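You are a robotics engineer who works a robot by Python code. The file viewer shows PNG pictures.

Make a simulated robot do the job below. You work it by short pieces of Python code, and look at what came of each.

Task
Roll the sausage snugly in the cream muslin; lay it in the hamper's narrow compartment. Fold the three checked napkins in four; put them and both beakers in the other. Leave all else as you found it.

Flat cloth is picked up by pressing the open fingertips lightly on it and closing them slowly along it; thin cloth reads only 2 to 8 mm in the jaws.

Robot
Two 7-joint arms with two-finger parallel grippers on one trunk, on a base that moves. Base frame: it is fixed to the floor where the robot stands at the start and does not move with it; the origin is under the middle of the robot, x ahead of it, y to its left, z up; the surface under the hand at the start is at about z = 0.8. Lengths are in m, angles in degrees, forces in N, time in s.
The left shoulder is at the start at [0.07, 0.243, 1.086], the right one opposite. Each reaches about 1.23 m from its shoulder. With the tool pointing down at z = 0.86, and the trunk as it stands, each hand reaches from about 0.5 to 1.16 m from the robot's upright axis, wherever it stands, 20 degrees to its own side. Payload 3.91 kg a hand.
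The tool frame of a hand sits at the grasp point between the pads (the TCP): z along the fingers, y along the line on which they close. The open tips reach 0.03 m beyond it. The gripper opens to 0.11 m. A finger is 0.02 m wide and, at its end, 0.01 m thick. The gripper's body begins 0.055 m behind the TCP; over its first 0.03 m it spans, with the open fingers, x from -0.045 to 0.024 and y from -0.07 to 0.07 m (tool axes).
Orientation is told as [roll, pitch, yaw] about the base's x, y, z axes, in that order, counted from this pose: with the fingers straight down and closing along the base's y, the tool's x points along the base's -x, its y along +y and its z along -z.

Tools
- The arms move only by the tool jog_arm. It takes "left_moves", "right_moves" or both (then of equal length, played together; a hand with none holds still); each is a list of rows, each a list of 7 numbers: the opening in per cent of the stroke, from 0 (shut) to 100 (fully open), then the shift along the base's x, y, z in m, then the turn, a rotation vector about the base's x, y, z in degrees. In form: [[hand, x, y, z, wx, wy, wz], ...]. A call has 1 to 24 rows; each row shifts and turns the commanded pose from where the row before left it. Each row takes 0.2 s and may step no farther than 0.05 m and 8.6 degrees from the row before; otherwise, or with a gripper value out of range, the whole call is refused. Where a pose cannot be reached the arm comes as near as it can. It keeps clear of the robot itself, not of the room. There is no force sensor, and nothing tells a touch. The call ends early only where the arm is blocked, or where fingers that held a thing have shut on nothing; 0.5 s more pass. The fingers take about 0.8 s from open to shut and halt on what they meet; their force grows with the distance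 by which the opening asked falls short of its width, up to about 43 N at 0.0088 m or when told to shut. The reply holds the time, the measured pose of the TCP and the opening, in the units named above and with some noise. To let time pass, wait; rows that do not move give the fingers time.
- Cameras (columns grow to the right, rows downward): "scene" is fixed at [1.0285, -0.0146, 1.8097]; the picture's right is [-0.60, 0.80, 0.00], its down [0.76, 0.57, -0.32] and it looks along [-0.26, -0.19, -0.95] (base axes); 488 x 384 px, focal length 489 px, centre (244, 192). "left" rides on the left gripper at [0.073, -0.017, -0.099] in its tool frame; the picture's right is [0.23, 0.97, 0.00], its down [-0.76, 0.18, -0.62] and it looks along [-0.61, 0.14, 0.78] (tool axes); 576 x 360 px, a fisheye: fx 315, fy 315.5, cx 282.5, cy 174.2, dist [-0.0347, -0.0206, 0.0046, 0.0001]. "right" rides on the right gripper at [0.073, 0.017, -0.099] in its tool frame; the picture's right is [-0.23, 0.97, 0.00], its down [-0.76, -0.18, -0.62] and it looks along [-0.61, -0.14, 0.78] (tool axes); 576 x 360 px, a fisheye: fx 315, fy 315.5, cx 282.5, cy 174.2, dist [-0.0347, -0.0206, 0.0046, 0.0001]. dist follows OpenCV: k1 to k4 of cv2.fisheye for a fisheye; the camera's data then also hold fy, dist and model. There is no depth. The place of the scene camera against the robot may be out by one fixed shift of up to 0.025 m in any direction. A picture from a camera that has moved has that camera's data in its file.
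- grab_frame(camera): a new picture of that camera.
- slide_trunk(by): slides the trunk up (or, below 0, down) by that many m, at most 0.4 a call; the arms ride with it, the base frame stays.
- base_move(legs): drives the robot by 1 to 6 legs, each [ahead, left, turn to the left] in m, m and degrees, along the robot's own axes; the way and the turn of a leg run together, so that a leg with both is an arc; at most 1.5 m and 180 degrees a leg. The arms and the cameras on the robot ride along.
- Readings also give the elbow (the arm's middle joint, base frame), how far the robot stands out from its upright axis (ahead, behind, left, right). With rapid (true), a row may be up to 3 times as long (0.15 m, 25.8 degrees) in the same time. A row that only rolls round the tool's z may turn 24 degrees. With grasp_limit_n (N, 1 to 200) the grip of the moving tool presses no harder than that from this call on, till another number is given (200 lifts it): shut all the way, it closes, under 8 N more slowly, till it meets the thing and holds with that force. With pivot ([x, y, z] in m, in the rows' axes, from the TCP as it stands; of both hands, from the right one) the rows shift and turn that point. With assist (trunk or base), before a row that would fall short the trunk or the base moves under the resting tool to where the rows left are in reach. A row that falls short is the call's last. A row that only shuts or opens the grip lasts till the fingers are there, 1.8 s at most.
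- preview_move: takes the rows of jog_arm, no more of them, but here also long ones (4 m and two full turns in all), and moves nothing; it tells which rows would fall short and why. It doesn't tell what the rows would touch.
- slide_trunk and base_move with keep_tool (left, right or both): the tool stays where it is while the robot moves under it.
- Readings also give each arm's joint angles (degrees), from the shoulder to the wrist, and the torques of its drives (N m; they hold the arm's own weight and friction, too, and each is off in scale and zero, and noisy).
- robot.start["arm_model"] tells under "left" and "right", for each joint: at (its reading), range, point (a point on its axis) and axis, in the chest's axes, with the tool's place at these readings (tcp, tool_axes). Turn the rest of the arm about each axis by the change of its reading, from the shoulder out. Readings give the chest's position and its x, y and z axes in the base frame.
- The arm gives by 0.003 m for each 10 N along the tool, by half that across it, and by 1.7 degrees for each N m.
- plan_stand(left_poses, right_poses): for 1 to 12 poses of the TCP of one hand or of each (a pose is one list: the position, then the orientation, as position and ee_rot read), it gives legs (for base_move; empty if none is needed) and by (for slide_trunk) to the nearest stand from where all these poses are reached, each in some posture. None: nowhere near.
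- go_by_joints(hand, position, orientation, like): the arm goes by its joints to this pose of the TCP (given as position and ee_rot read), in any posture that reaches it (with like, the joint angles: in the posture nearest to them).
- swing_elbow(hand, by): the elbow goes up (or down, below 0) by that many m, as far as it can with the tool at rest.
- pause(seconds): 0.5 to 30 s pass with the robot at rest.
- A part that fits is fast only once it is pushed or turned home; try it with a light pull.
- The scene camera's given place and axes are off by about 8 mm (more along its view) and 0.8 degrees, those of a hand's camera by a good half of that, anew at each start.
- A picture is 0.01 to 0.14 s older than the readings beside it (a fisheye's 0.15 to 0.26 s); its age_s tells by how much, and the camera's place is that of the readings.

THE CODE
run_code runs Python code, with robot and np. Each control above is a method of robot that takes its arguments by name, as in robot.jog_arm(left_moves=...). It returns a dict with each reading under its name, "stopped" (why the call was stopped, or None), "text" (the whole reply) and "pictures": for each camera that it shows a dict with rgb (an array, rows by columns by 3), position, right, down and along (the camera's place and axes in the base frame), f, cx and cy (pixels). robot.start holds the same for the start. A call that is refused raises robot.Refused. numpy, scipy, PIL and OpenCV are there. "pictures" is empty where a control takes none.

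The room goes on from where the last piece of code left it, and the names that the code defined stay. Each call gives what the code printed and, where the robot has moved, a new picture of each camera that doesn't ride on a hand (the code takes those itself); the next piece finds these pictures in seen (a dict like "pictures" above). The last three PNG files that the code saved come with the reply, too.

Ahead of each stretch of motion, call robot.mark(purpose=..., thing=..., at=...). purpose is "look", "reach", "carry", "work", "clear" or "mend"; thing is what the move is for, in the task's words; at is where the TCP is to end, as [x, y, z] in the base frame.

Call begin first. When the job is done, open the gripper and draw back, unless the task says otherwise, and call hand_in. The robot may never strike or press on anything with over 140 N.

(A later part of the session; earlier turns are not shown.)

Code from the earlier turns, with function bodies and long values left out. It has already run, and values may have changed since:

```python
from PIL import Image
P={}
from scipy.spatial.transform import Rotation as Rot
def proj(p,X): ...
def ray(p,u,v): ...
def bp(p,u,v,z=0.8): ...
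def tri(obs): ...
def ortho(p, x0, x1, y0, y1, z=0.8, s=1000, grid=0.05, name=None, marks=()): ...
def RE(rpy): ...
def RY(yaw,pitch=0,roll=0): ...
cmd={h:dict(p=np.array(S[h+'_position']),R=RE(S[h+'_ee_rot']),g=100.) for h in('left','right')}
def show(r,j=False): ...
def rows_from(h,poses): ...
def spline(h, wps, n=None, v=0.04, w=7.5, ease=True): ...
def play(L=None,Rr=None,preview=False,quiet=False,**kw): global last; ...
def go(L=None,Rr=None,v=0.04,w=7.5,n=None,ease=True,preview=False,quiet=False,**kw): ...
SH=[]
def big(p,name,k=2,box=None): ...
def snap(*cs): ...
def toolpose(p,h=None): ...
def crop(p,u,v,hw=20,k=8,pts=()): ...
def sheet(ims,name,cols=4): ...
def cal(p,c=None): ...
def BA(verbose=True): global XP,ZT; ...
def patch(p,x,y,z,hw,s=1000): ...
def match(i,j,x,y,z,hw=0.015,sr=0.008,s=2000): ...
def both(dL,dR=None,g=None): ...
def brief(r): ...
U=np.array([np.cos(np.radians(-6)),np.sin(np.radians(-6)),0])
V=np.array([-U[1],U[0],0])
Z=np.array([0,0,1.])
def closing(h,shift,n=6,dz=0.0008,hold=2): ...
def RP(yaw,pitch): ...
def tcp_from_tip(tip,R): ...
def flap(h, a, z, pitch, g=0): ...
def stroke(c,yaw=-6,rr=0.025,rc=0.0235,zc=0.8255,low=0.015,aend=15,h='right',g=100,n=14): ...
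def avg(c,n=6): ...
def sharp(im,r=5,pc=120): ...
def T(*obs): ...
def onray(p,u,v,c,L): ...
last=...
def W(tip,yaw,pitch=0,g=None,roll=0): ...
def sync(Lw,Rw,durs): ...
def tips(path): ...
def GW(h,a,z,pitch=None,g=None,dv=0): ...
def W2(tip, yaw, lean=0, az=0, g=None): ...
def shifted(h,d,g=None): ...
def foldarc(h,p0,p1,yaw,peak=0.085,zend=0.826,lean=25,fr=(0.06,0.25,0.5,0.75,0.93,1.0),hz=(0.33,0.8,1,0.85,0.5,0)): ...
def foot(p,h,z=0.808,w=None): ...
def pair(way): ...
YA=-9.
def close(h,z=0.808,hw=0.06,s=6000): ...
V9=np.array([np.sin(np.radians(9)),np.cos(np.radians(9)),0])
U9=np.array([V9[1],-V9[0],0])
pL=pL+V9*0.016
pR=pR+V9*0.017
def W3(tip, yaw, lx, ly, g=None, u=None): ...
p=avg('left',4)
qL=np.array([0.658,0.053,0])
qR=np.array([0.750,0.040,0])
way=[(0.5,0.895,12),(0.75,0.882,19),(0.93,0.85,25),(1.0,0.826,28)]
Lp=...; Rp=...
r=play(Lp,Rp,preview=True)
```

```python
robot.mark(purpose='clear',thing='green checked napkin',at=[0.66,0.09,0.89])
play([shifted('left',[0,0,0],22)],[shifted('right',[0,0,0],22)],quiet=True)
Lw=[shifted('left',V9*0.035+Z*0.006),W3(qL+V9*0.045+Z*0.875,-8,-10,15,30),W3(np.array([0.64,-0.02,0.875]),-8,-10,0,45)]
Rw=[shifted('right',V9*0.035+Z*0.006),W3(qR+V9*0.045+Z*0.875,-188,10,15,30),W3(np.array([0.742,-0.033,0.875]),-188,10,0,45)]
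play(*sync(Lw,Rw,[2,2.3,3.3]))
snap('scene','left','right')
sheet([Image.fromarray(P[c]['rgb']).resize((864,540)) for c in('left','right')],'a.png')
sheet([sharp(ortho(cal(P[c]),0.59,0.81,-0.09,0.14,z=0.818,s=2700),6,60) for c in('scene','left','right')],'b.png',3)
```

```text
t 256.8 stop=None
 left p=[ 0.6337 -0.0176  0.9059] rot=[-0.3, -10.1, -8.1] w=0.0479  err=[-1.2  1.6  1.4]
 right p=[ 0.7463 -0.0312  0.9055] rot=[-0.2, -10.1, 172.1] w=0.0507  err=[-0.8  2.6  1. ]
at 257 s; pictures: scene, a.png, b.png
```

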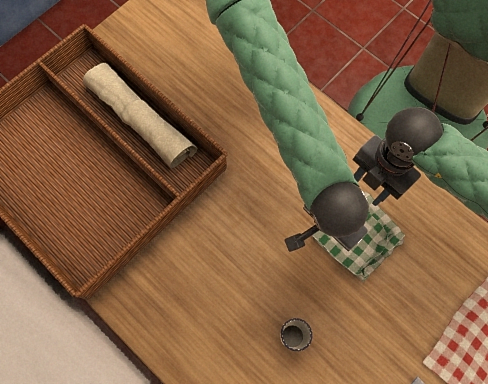

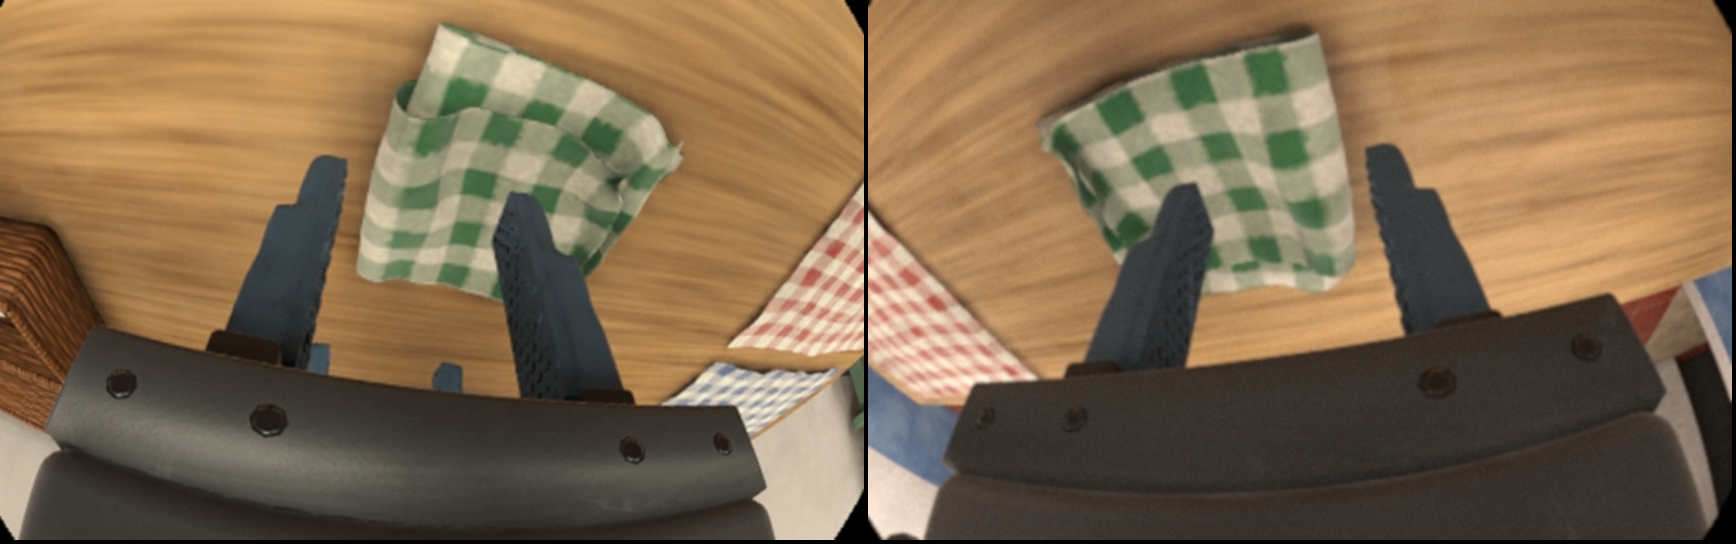

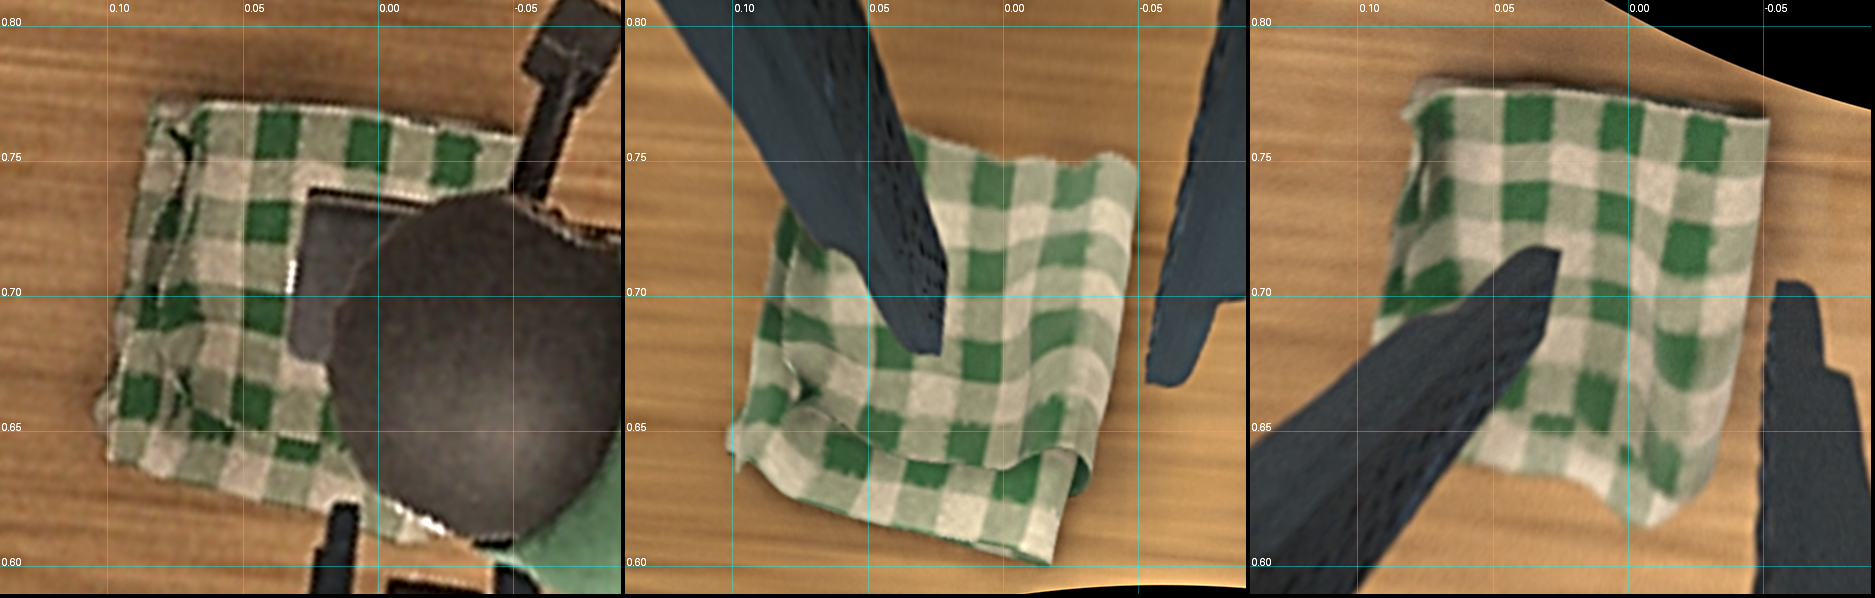

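```python
print('floor/wall right',bp(cal(SH[62]),150,236,0),bp(cal(SH[62]),200,234,0),bp(cal(SH[103]),560,125,0))
print('table right end',bp(cal(SH[103]),435,203,0.8),bp(cal(SH[103]),500,135,0.8))
print('table far edge',bp(cal(SH[62]),514,10,0.8),bp(cal(SH[62]),512,50,0.8), bp(cal(SH[76]),48,50,0.8),bp(cal(SH[76]),73,225,0.8))
for z in(0,0.45,0.8,0.95): print(z,'chair',bp(cal(SH[1]),490,185,z),bp(cal(SH[1]),535,280,z),bp(cal(SH[1]),565,65,z))
ims=[Image.fromarray(SH[i]['rgb']).resize((864,540)) for i in(1,9,76,139)]; sheet(ims,'a.png',2)
ortho(cal(SH[76]),0.45,1.3,-0.1,0.75,z=0.806,s=1100,name='b.png')
```

```text
floor/wall right [-0.6667 -1.5026  0.    ] [-0.2618 -1.5463  0.    ] [ 1.0296 -2.1914  0.    ]
table right end [ 0.4175 -0.7638  0.8   ] [ 0.6846 -0.7828  0.8   ]
table far edge [ 1.1646 -0.2152  0.8   ] [ 1.1569 -0.3134  0.8   ] [ 1.1774 -0.0392  0.8   ] [1.2302 0.5663 0.8   ]
0 chair [1.4238 1.5844 0.    ] [2.4396 3.4464 0.    ] [0.5863 1.6908 0.    ]
0.45 chair [1.1469 1.0294 0.45  ] [1.7461 2.1278 0.45  ] [0.6529 1.0922 0.45  ]
0.8 chair [0.9316 0.5978 0.8   ] [1.2068 1.1023 0.8   ] [0.7047 0.6266 0.8   ]
0.95 chair [0.8393 0.4128 0.95  ] [0.9756 0.6627 0.95  ] [0.7269 0.4271 0.95  ]
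at 257 s; pictures: a.png, b.png
```

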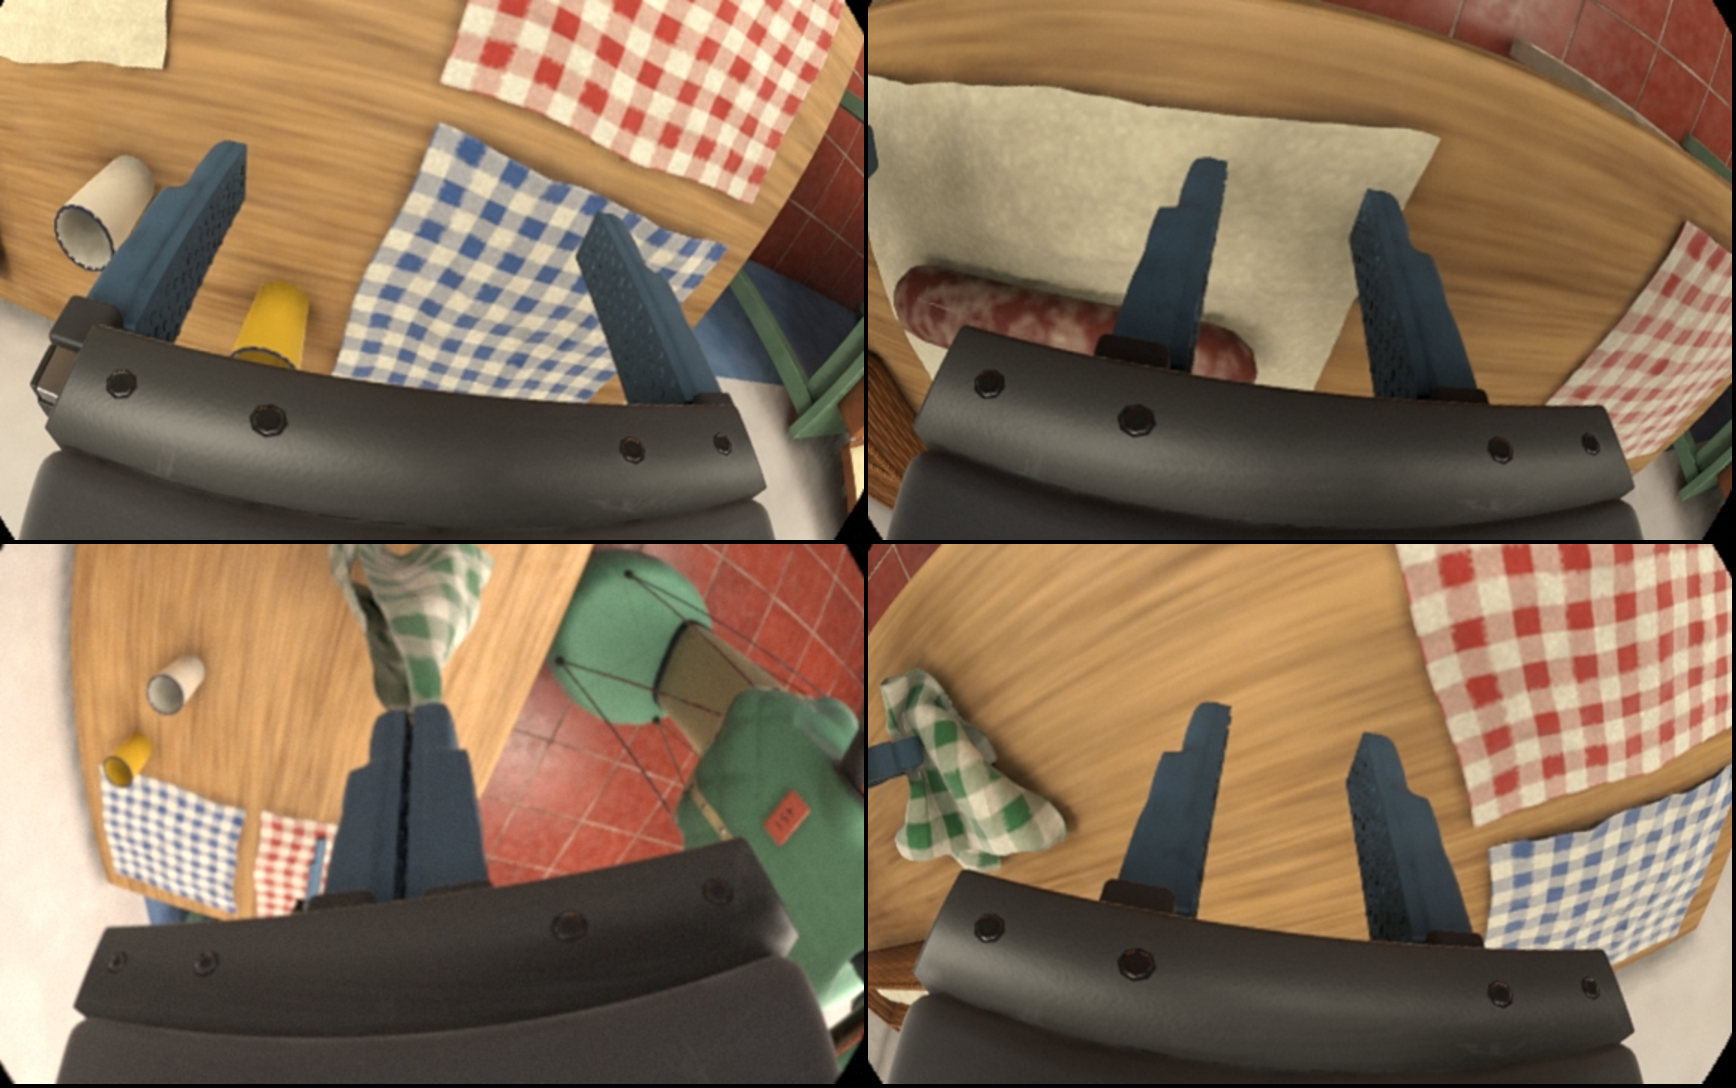

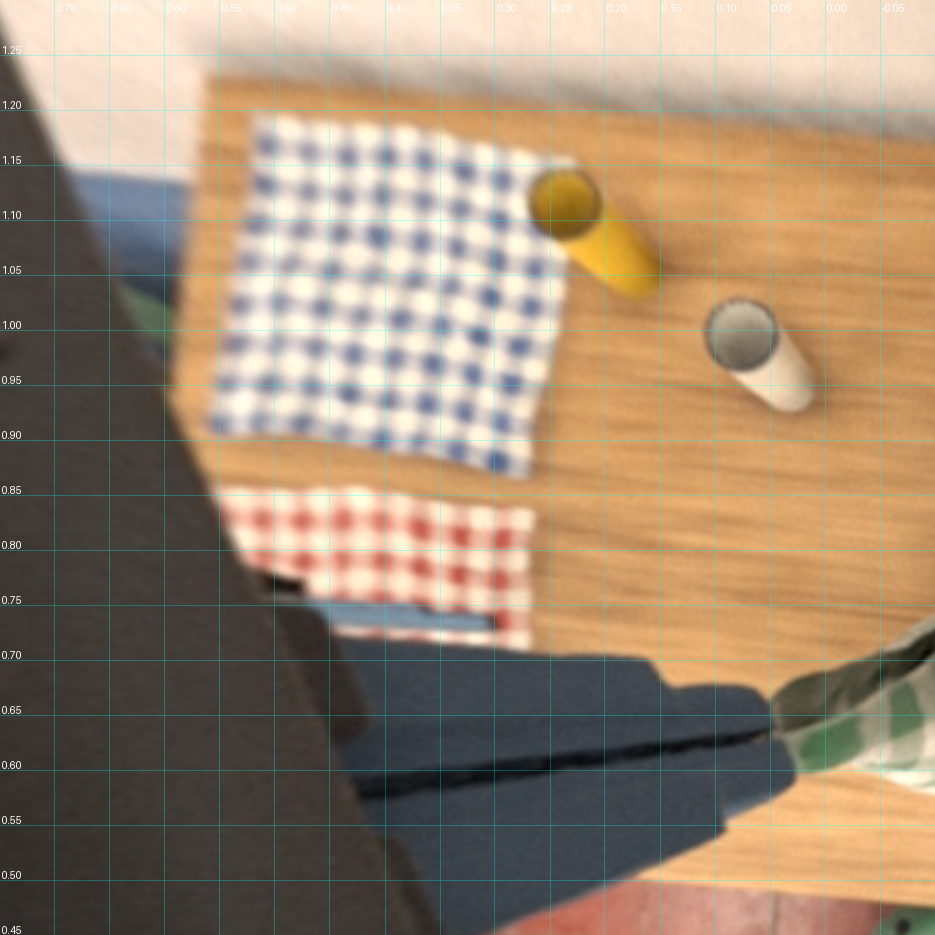

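```python
ps=snap('scene','left','right')
big(ps[0],'a.png',2.2)
sheet([Image.fromarray(ps[1]['rgb']).resize((864,540)),Image.fromarray(ps[2]['rgb']).resize((864,540))],'b.png',1)
sheet([close('left',0.812),close('right',0.812)],'c.png',2)
```

```text
at 257 s; pictures: a.png, b.png, c.png
```

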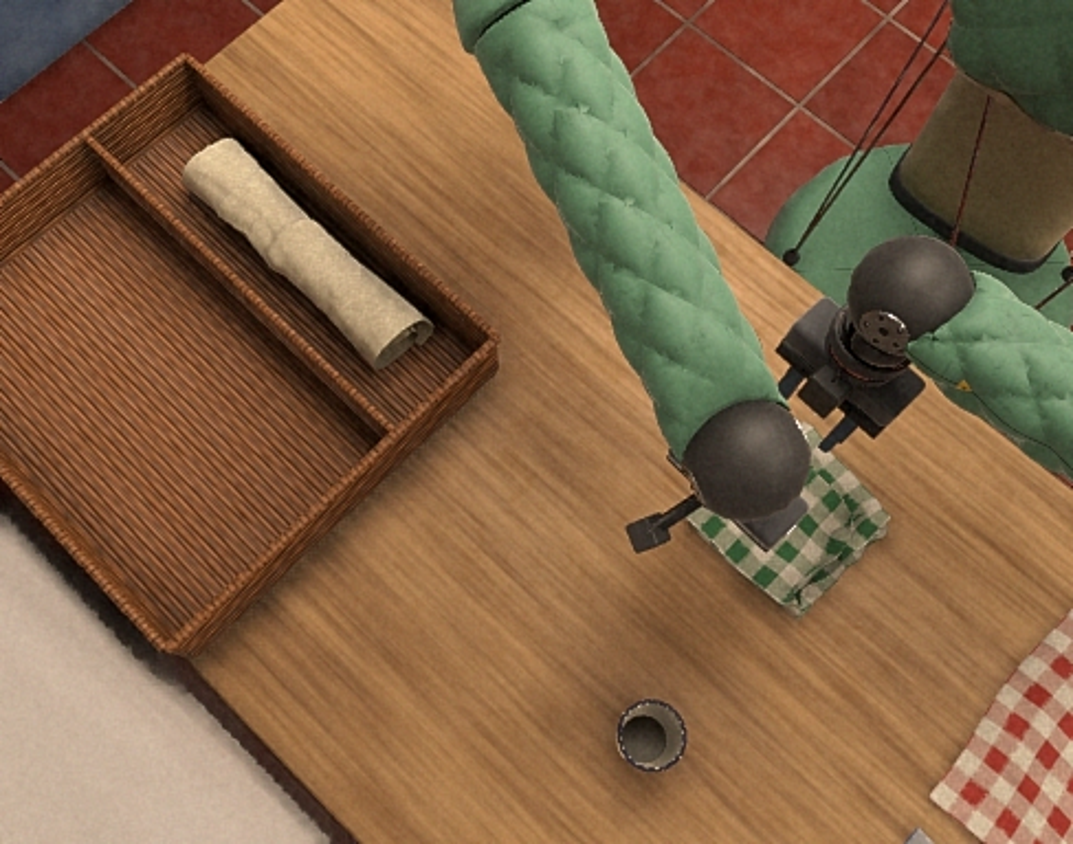

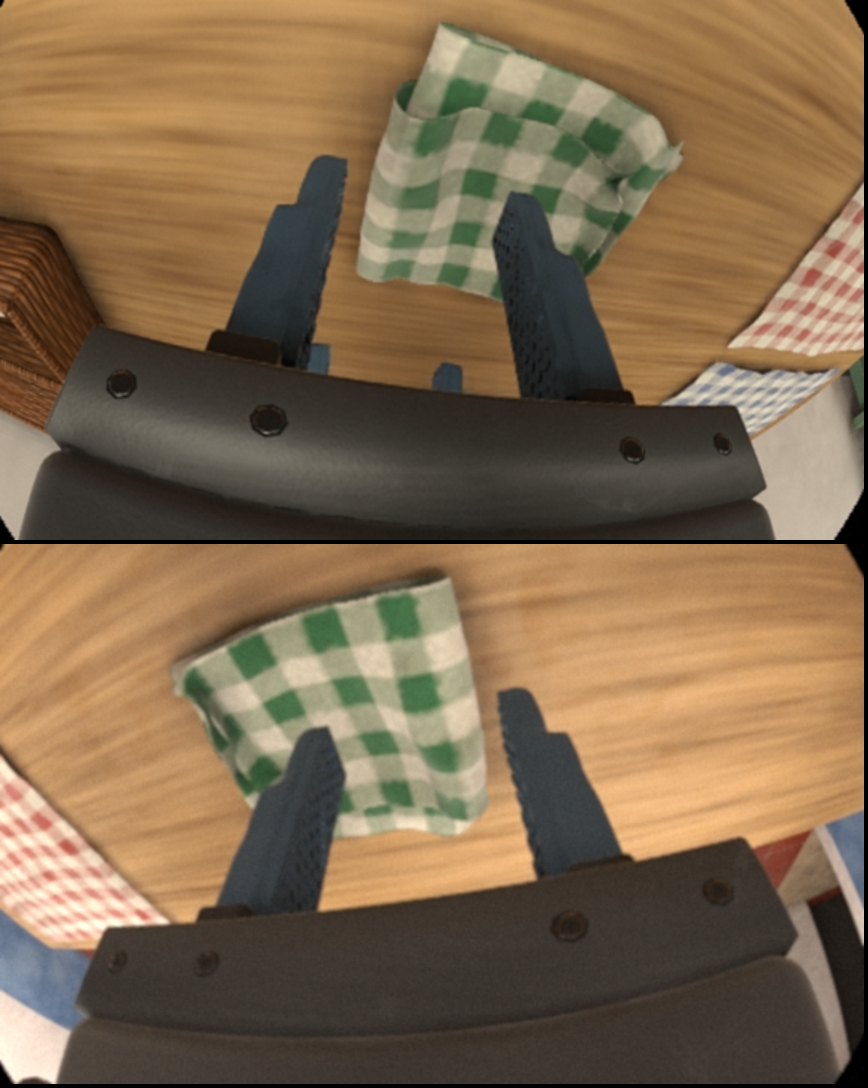

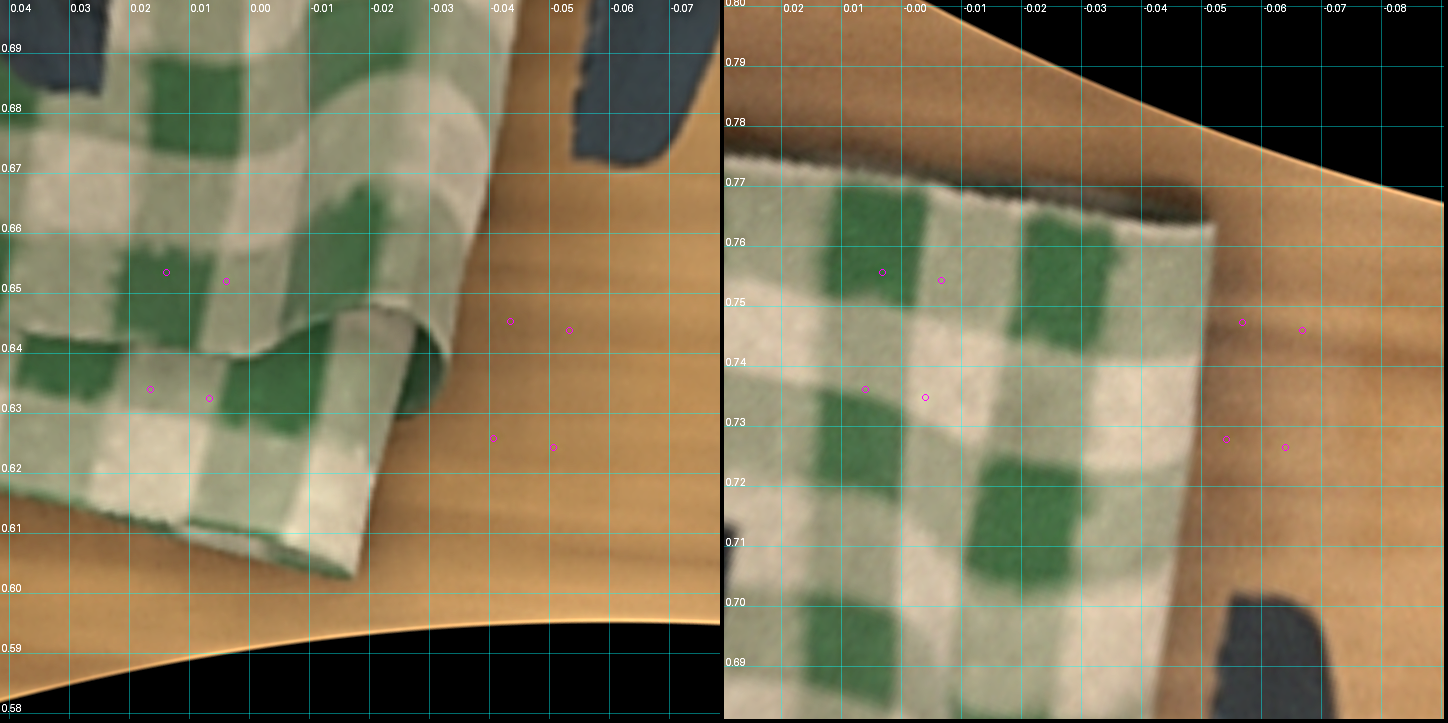

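```python
robot.mark(purpose='reach',thing='folded green checked napkin',at=[0.645,-0.021,0.832])
Lw=[W3([0.649,-0.021,0.835],-9,-10,-3,43),W3([0.650,-0.0195,0.8025],-9,-10,-4,43)]
Rw=[W3([0.745,-0.037,0.835],-189,10,-3,39),W3([0.745,-0.036,0.8025],-189,10,-4,39)]
Lp,Rp=sync(Lw,Rw,[2,2.5])
r=play(Lp,Rp); brief(r)
sheet([close('left',0.806),close('right',0.806)],'c.png',2)
sheet([Image.fromarray(P[h]['rgb']).resize((864,540)) for h in('left','right')],'b.png',1)
```

```text
t 258.2 stop=None
 left p=[ 0.6442 -0.0201  0.8334] rot=[3.8, -10.1, -9.8] w=0.0479  err=[-0.3  0.6  1.4]
 right p=[ 0.7489 -0.0361  0.8333] rot=[-4.0, -9.8, 171.6] w=0.0437  err=[-0.9  2.8  1.3]
l z=0.8334 e=[-0.3  0.6  1.4] tq=[46.47, -1.06, 32.02, 0.47] w=0.0479 | r z=0.8333 e=[-0.9  2.8  1.3] tq=[45.36, -2.5, 17.48, -3.55] w=0.0437
at 258 s; pictures: scene, c.png, b.png
```

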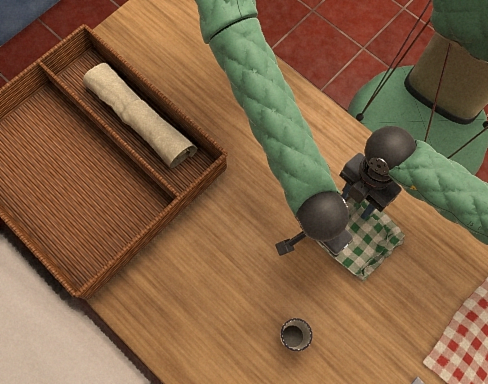

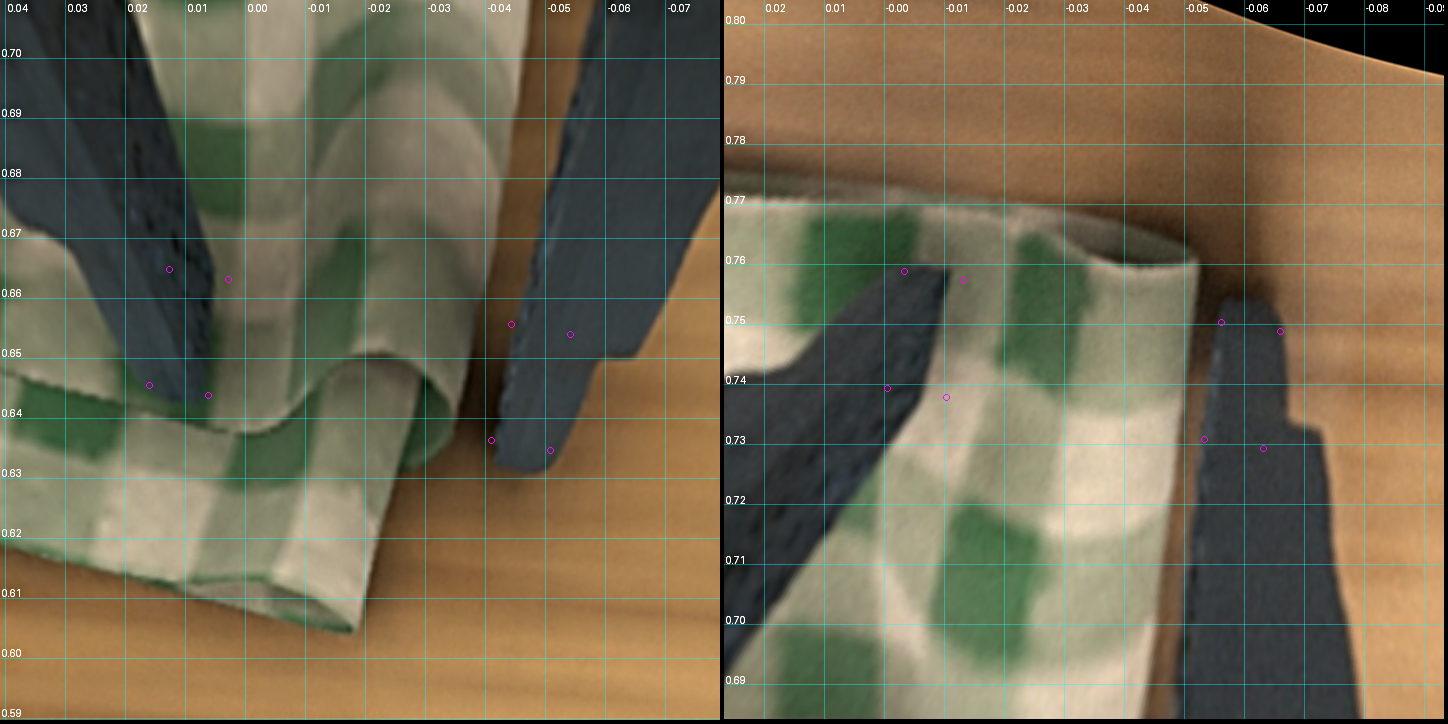

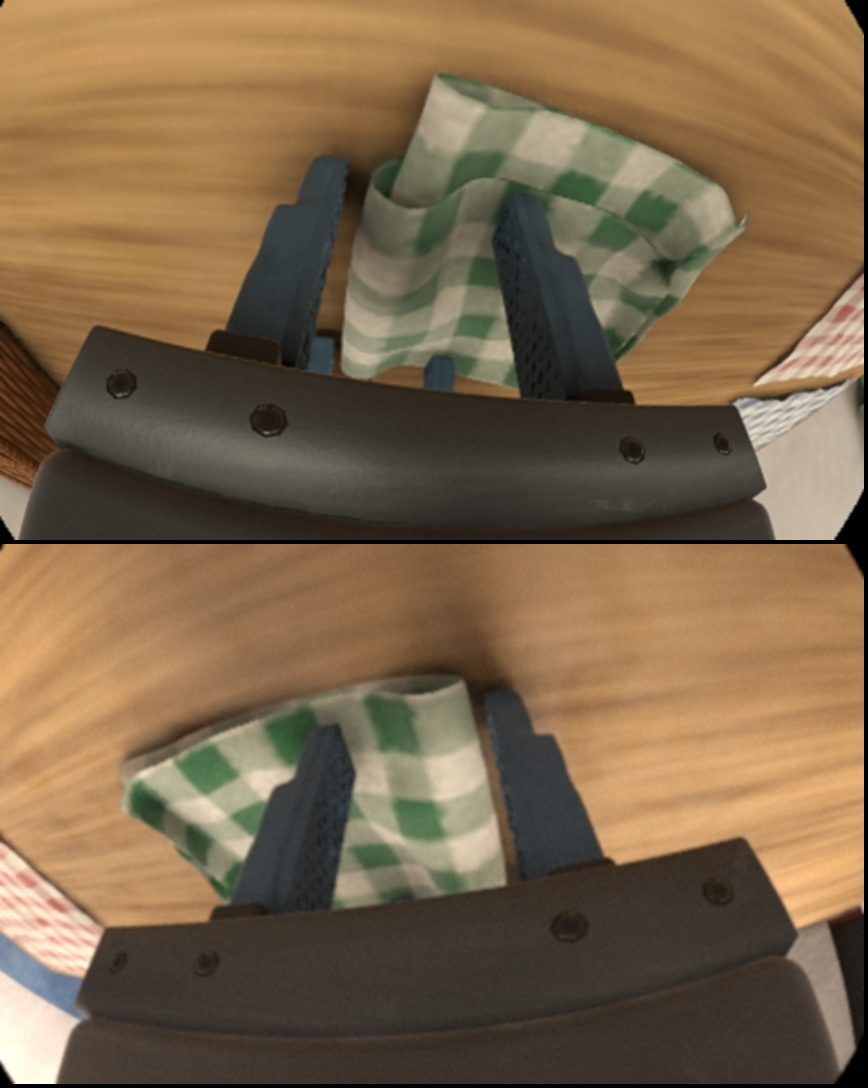

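```python
robot.mark(purpose='reach',thing='folded green checked napkin',at=[0.648,0.002,0.831])
Lp=[shifted('left',[0,0,-0.002])]+closing('left',V9*0.023,n=6,dz=-0.002)
Rp=[shifted('right',[0,0,-0.002])]+closing('right',V9*0.021,n=6,dz=-0.002)
r=play(Lp,Rp); brief(r)
sheet([close('left',0.806),close('right',0.806)],'c.png',2)
sheet([Image.fromarray(P[h]['rgb']).resize((864,540)) for h in('left','right')],'b.png',1)
```

```text
t 260.2 stop=None
 left p=[0.6479 0.0021 0.8336] rot=[4.1, -10.2, -9.8] w=0.0073  err=[-0.2  0.1  3.6]
 right p=[ 0.7517 -0.0149  0.8325] rot=[-4.0, -10.0, 171.7] w=0.0095  err=[-1.4  3.2  2.5]
l z=0.8336 e=[-0.2  0.1  3.6] tq=[41.69, -1.39, 26.8, -0.68] w=0.0073 | r z=0.8325 e=[-1.4  3.2  2.5] tq=[43.02, -2.06, 16.07, -4.16] w=0.0095
at 260 s; pictures: scene, c.png, b.png
```

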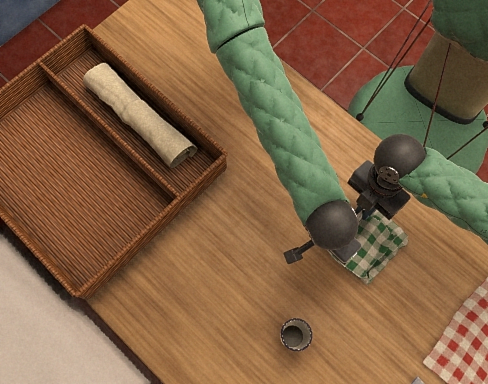

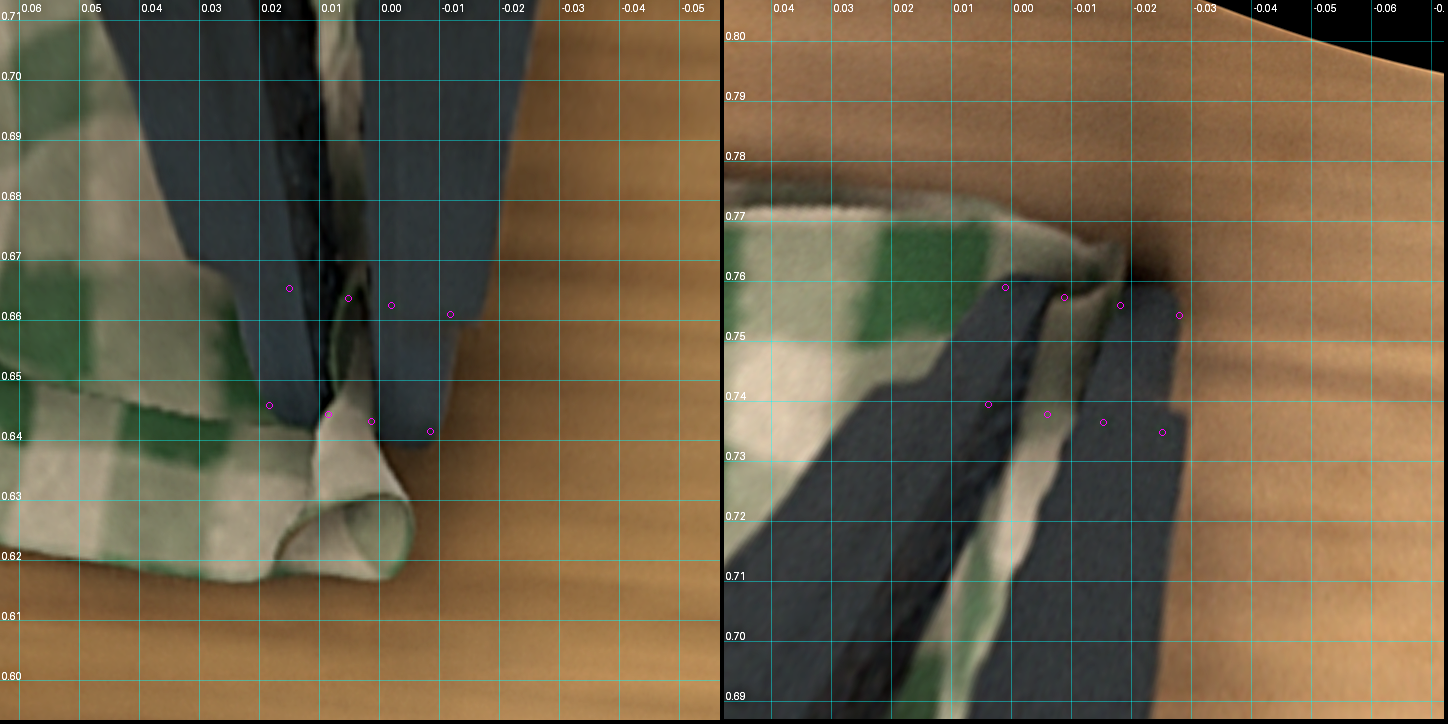

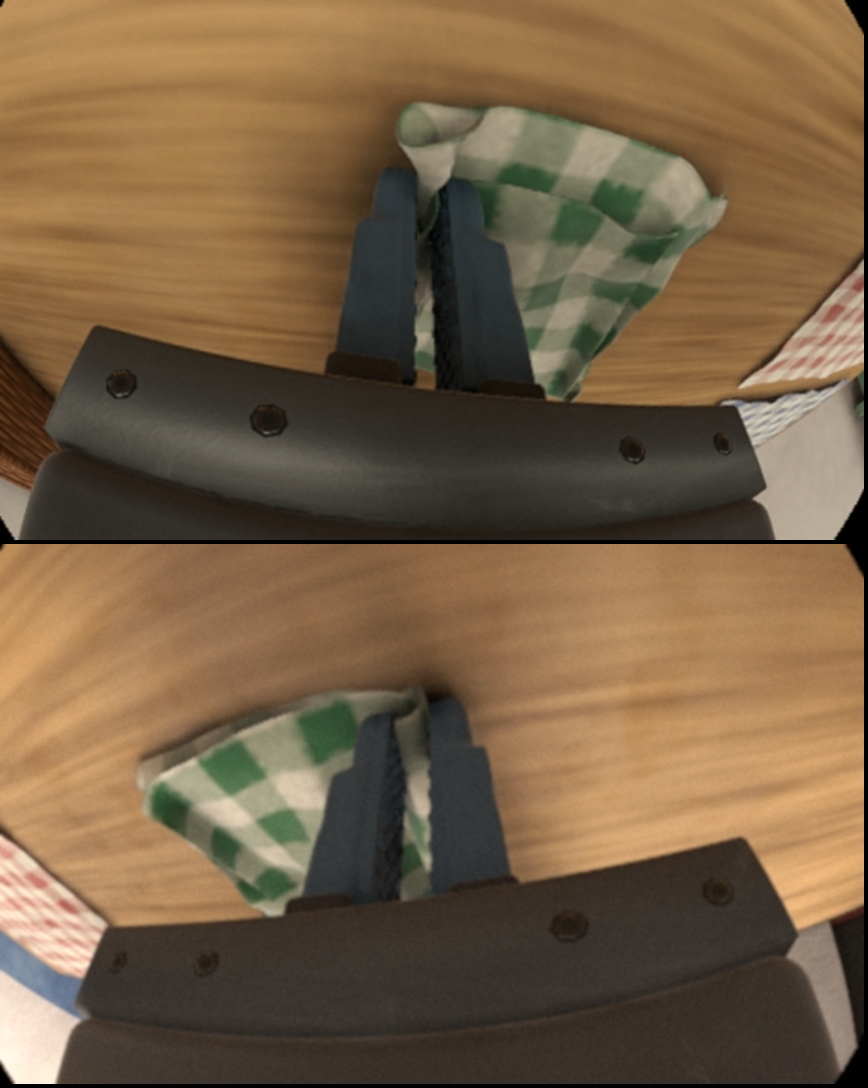

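```python
tl=tips([(cmd['left']['p'],cmd['left']['R'],0)])[0]; tr=tips([(cmd['right']['p'],cmd['right']['R'],0)])[0]
print(tl,tr,tr-tl,np.linalg.norm(tr-tl))
robot.mark(purpose='carry',thing='folded green checked napkin',at=[0.88,-0.70,0.85])
d=np.array([0.004,0.004,0.06])
Lp,Rp=sync([W3(tl+d,-9,-10,-2,0)],[W3(tr+d,-189,10,-2,0)],[3])
r=play(Lp,Rp); brief(r)
ps=snap('scene','left','right')
big(ps[0],'a.png',5,(300,170,440,300))
sheet([Image.fromarray(P[h]['rgb']).resize((864,540)) for h in('left','right')],'b.png',1)
```

```text
[0.6536 0.0032 0.8005] [ 0.7483 -0.0153  0.8005] [ 0.0947 -0.0185  0.    ] 0.09647275435978798
t 262.3 stop=None
 left p=[0.6521 0.0083 0.8917] rot=[2.1, -10.1, -9.5] w=0.0027  err=[-0.2  1.3  1.7]
 right p=[ 0.7563 -0.0098  0.891 ] rot=[-2.3, -10.2, 171.4] w=0.0026  err=[-1.   3.3  1. ]
l z=0.8917 e=[-0.2  1.3  1.7] tq=[44.68, -1.85, 30.95, -1.58] w=0.0027 | r z=0.8910 e=[-1.   3.3  1. ] tq=[45.7, -0.55, 17.7, -5.07] w=0.0026
at 262 s; pictures: scene, a.png, b.png
```

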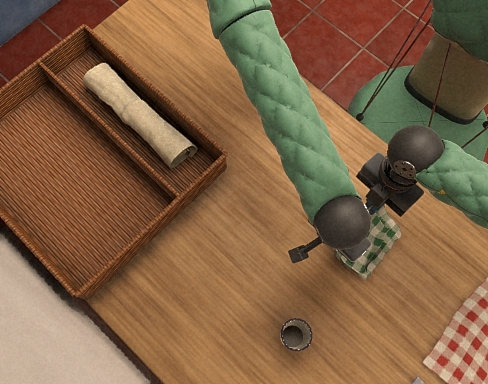

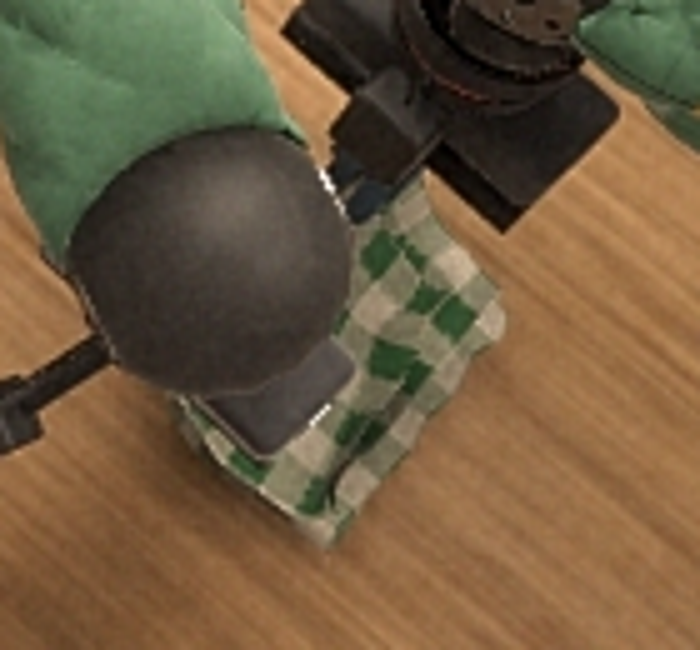

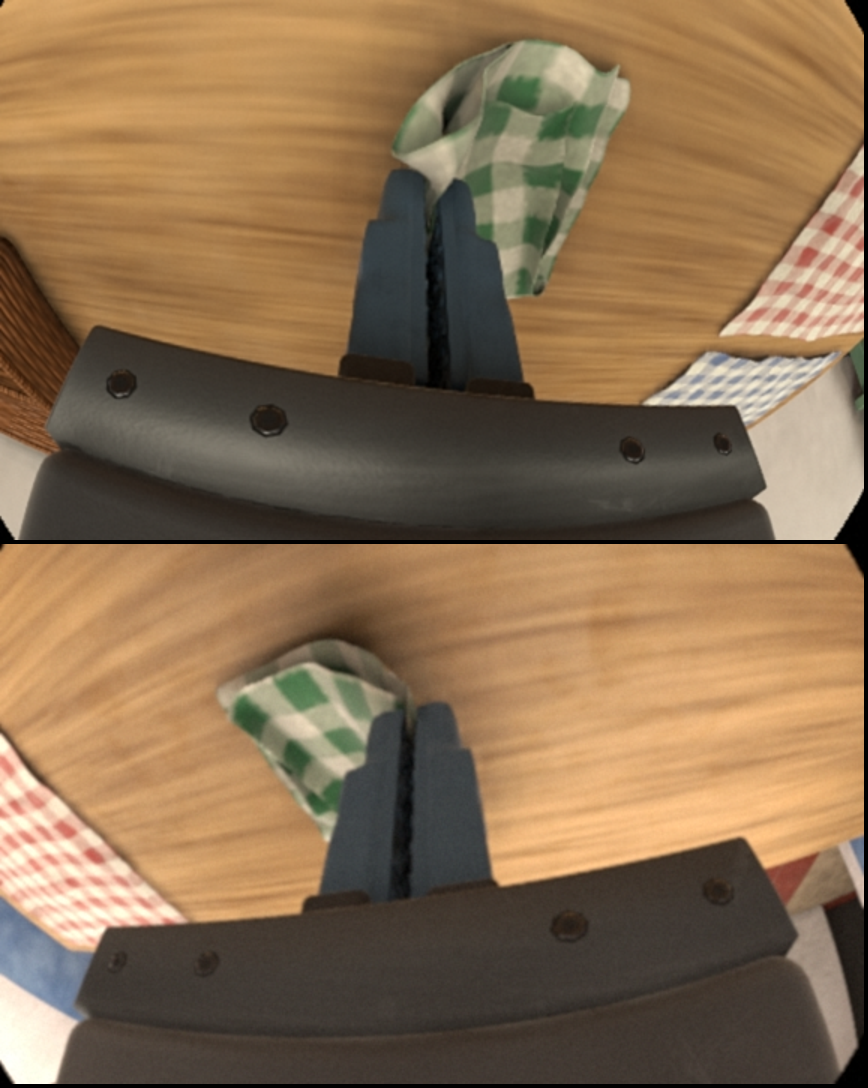

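```python
C0=np.array([0.876,-0.316,0.0])
def HP(u,s,z): return C0+u*U-s*V+Z*z
tl=tips([(cmd['left']['p'],cmd['left']['R'],0)])[0]; tr=tips([(cmd['right']['p'],cmd['right']['R'],0)])[0]
sep=np.linalg.norm(tr-tl); d0=(tr-tl)/sep
e=HP(0.047,0.23,1.055)+np.array([0,0.5,0])
m1=tl+np.array([0.02,-0.012,0.09]); m2=np.array([0.76,-0.045,1.03])
dm=(d0+U)/np.linalg.norm(d0+U)
Lw=[W3(m1,-9,-10,0,0),W3(m2,-7.5,-10,0,0),W3(e,-6,-10,0,0,u=U)]
Rw=[W3(m1+d0*sep,-189,10,0,0),W3(m2+dm*sep,-187.5,10,0,0),W3(e+U*sep,-186,10,0,0,u=U)]
Lp,Rp=sync(Lw,Rw,[3,3.5,4])
play(Lp,Rp,preview=True)
# final laying poses, in the robot's frame after a 0.5 m step to the right
f=HP(0.047,0.395,0.822)+np.array([0,0.5,0])
L2,R2=sync(Lw+[W3(f,-6,-10,0,0,u=U)],Rw+[W3(f+U*sep,-186,10,0,0,u=U)],[3,3.5,4,8])
r=play(L2,R2,preview=True)
```

```text
every row is in reach
every row is in reach
at 262 s; pictures: scene
```

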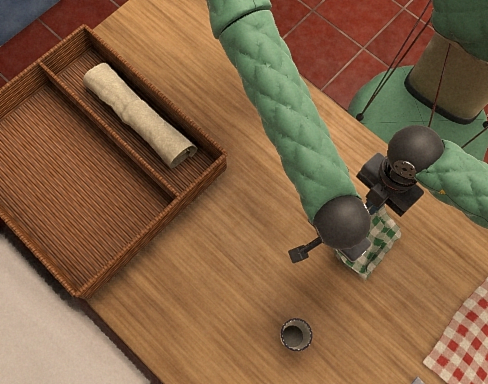

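```python
r=play(Lp,Rp); show(r,True)
ps=snap('scene','left','right')
big(ps[0],'a.png',2.2)
sheet([Image.fromarray(P[h]['rgb']).resize((864,540)) for h in('left','right')],'b.png',1)
```

```text
t 265.0 stop=None
 left p=[ 0.893  -0.0487  1.0865] rot=[0.1, -10.2, -6.3] w=0.0027  err=[-0.5  0.4  2. ]
 right p=[ 0.9984 -0.0581  1.0862] rot=[-0.1, -10.3, 173.8] w=0.0026  err=[-1.4  2.2  1.7]
t 265.0 stop=None
 left p=[ 0.893  -0.0487  1.0865] rot=[0.1, -10.2, -6.3] w=0.0027  err=[-0.5  0.4  2. ]
   q=[98.4, 17.5, -80.7, 79.2, 86.6, -97.1, 55.1] tq=[57.59, -2.39, 33.08, -2.42, -0.5, 0.25, 0.76] el=[0.59, 0.371, 1.168]
 right p=[ 0.9984 -0.0581  1.0862] rot=[-0.1, -10.3, 173.8] w=0.0026  err=[-1.4  2.2  1.7]
   q=[109.7, 10.5, -110.2, 46.8, -58.6, 99.1, 40.1] tq=[55.6, 0.93, 11.95, -7.47, 0.03, 0.11, -0.24] el=[0.581, -0.307, 1.255]
at 266 s; pictures: scene, a.png, b.png
```

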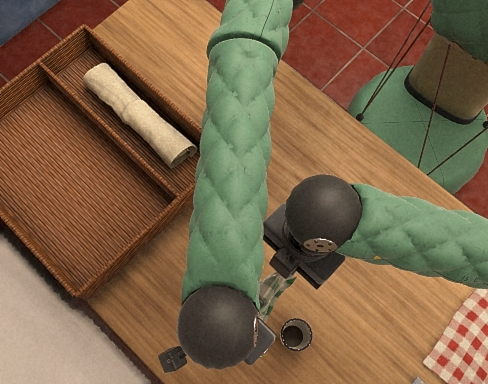

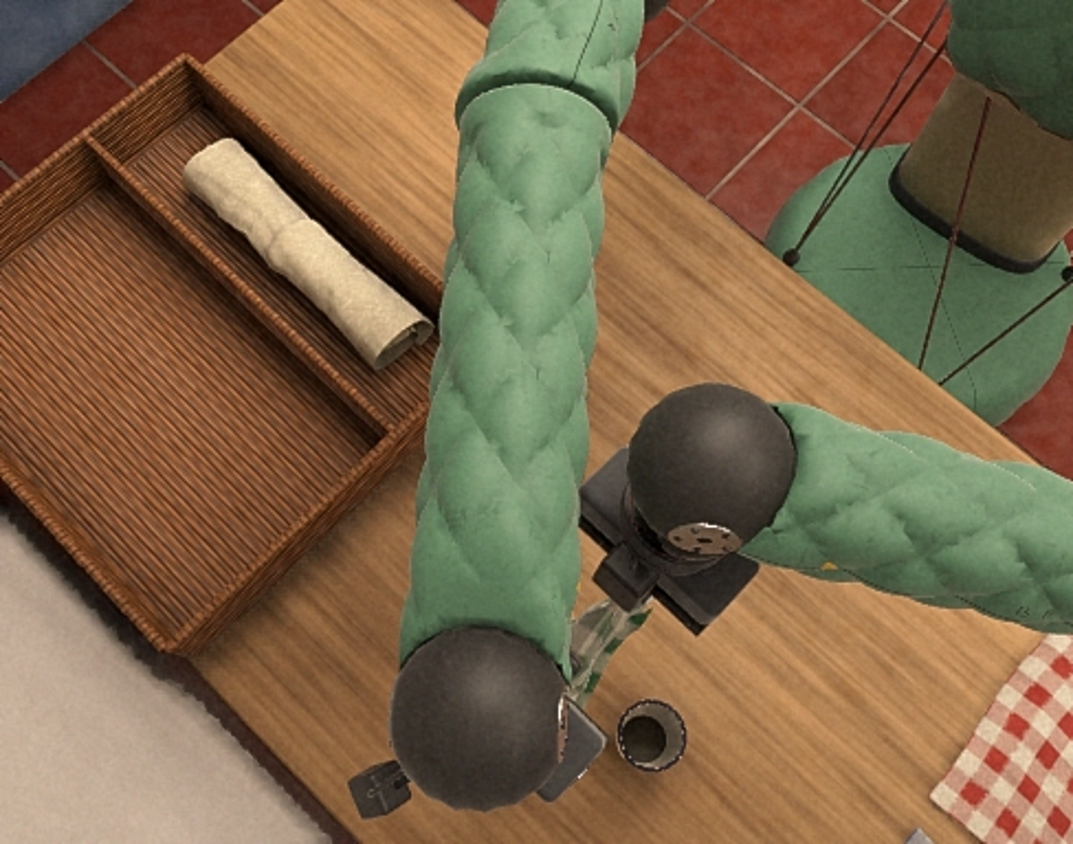

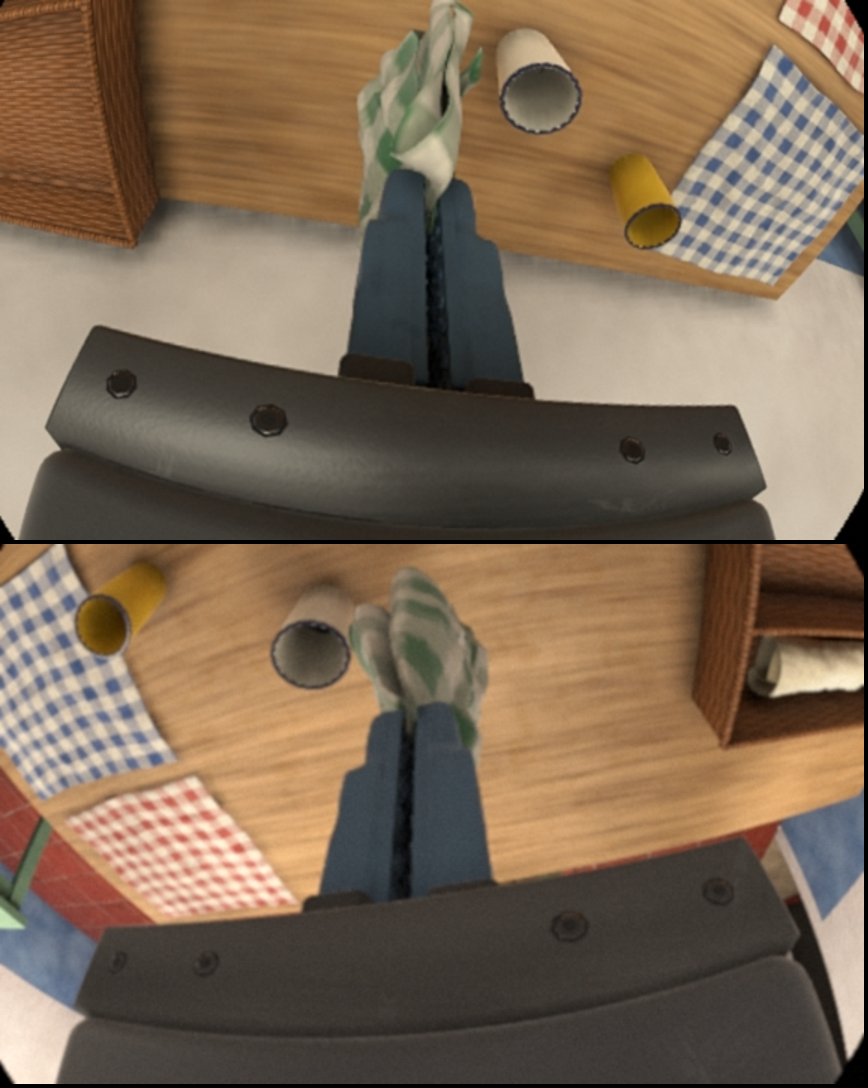

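```python
ID_BK=[p['id'] for p in ps]; print(ID_BK)
OFF={h:np.array(last[h+'_position'])-cmd[h]['p'] for h in cmd}
def basepose(r): 
    x,y,a=r['robot x, y, heading']; return np.array([x,y,0.]),Rot.from_euler('z',a,degrees=True)
def drive(legs,**kw):
    global last
    b0,A0=basepose(last)
    r=robot.base_move(legs=legs,**kw); last=r
    b1,A1=basepose(r); D=A1*A0.inv()
    for h in cmd:
        if kw.get('keep_tool') in (h,'both'): continue
        cmd[h]['p']=b1+D.apply(cmd[h]['p']-b0); cmd[h]['R']=D*cmd[h]['R']
    print(r['robot x, y, heading'],r['stopped']); show(r)
    return r
r=drive([[0,-0.5,0]])
ps=snap('scene','left','right')
big(ps[0],'a.png',2.2)
sheet([Image.fromarray(P[h]['rgb']).resize((864,540)) for h in('left','right')],'b.png',1)
```

```text
[217, 218, 219]
[0.001, -0.4979, -0.0] None
t 269.2 stop=None
 left p=[ 0.8942 -0.5403  1.0855] rot=[0.1, -10.1, -6.2] w=0.0027  err=[-1.4  7.9  1. ]
 right p=[ 0.9995 -0.5496  1.0854] rot=[-0.1, -10.3, 173.8] w=0.0026  err=[-2.4  9.8  0.9]
at 270 s; pictures: scene, a.png, b.png
```

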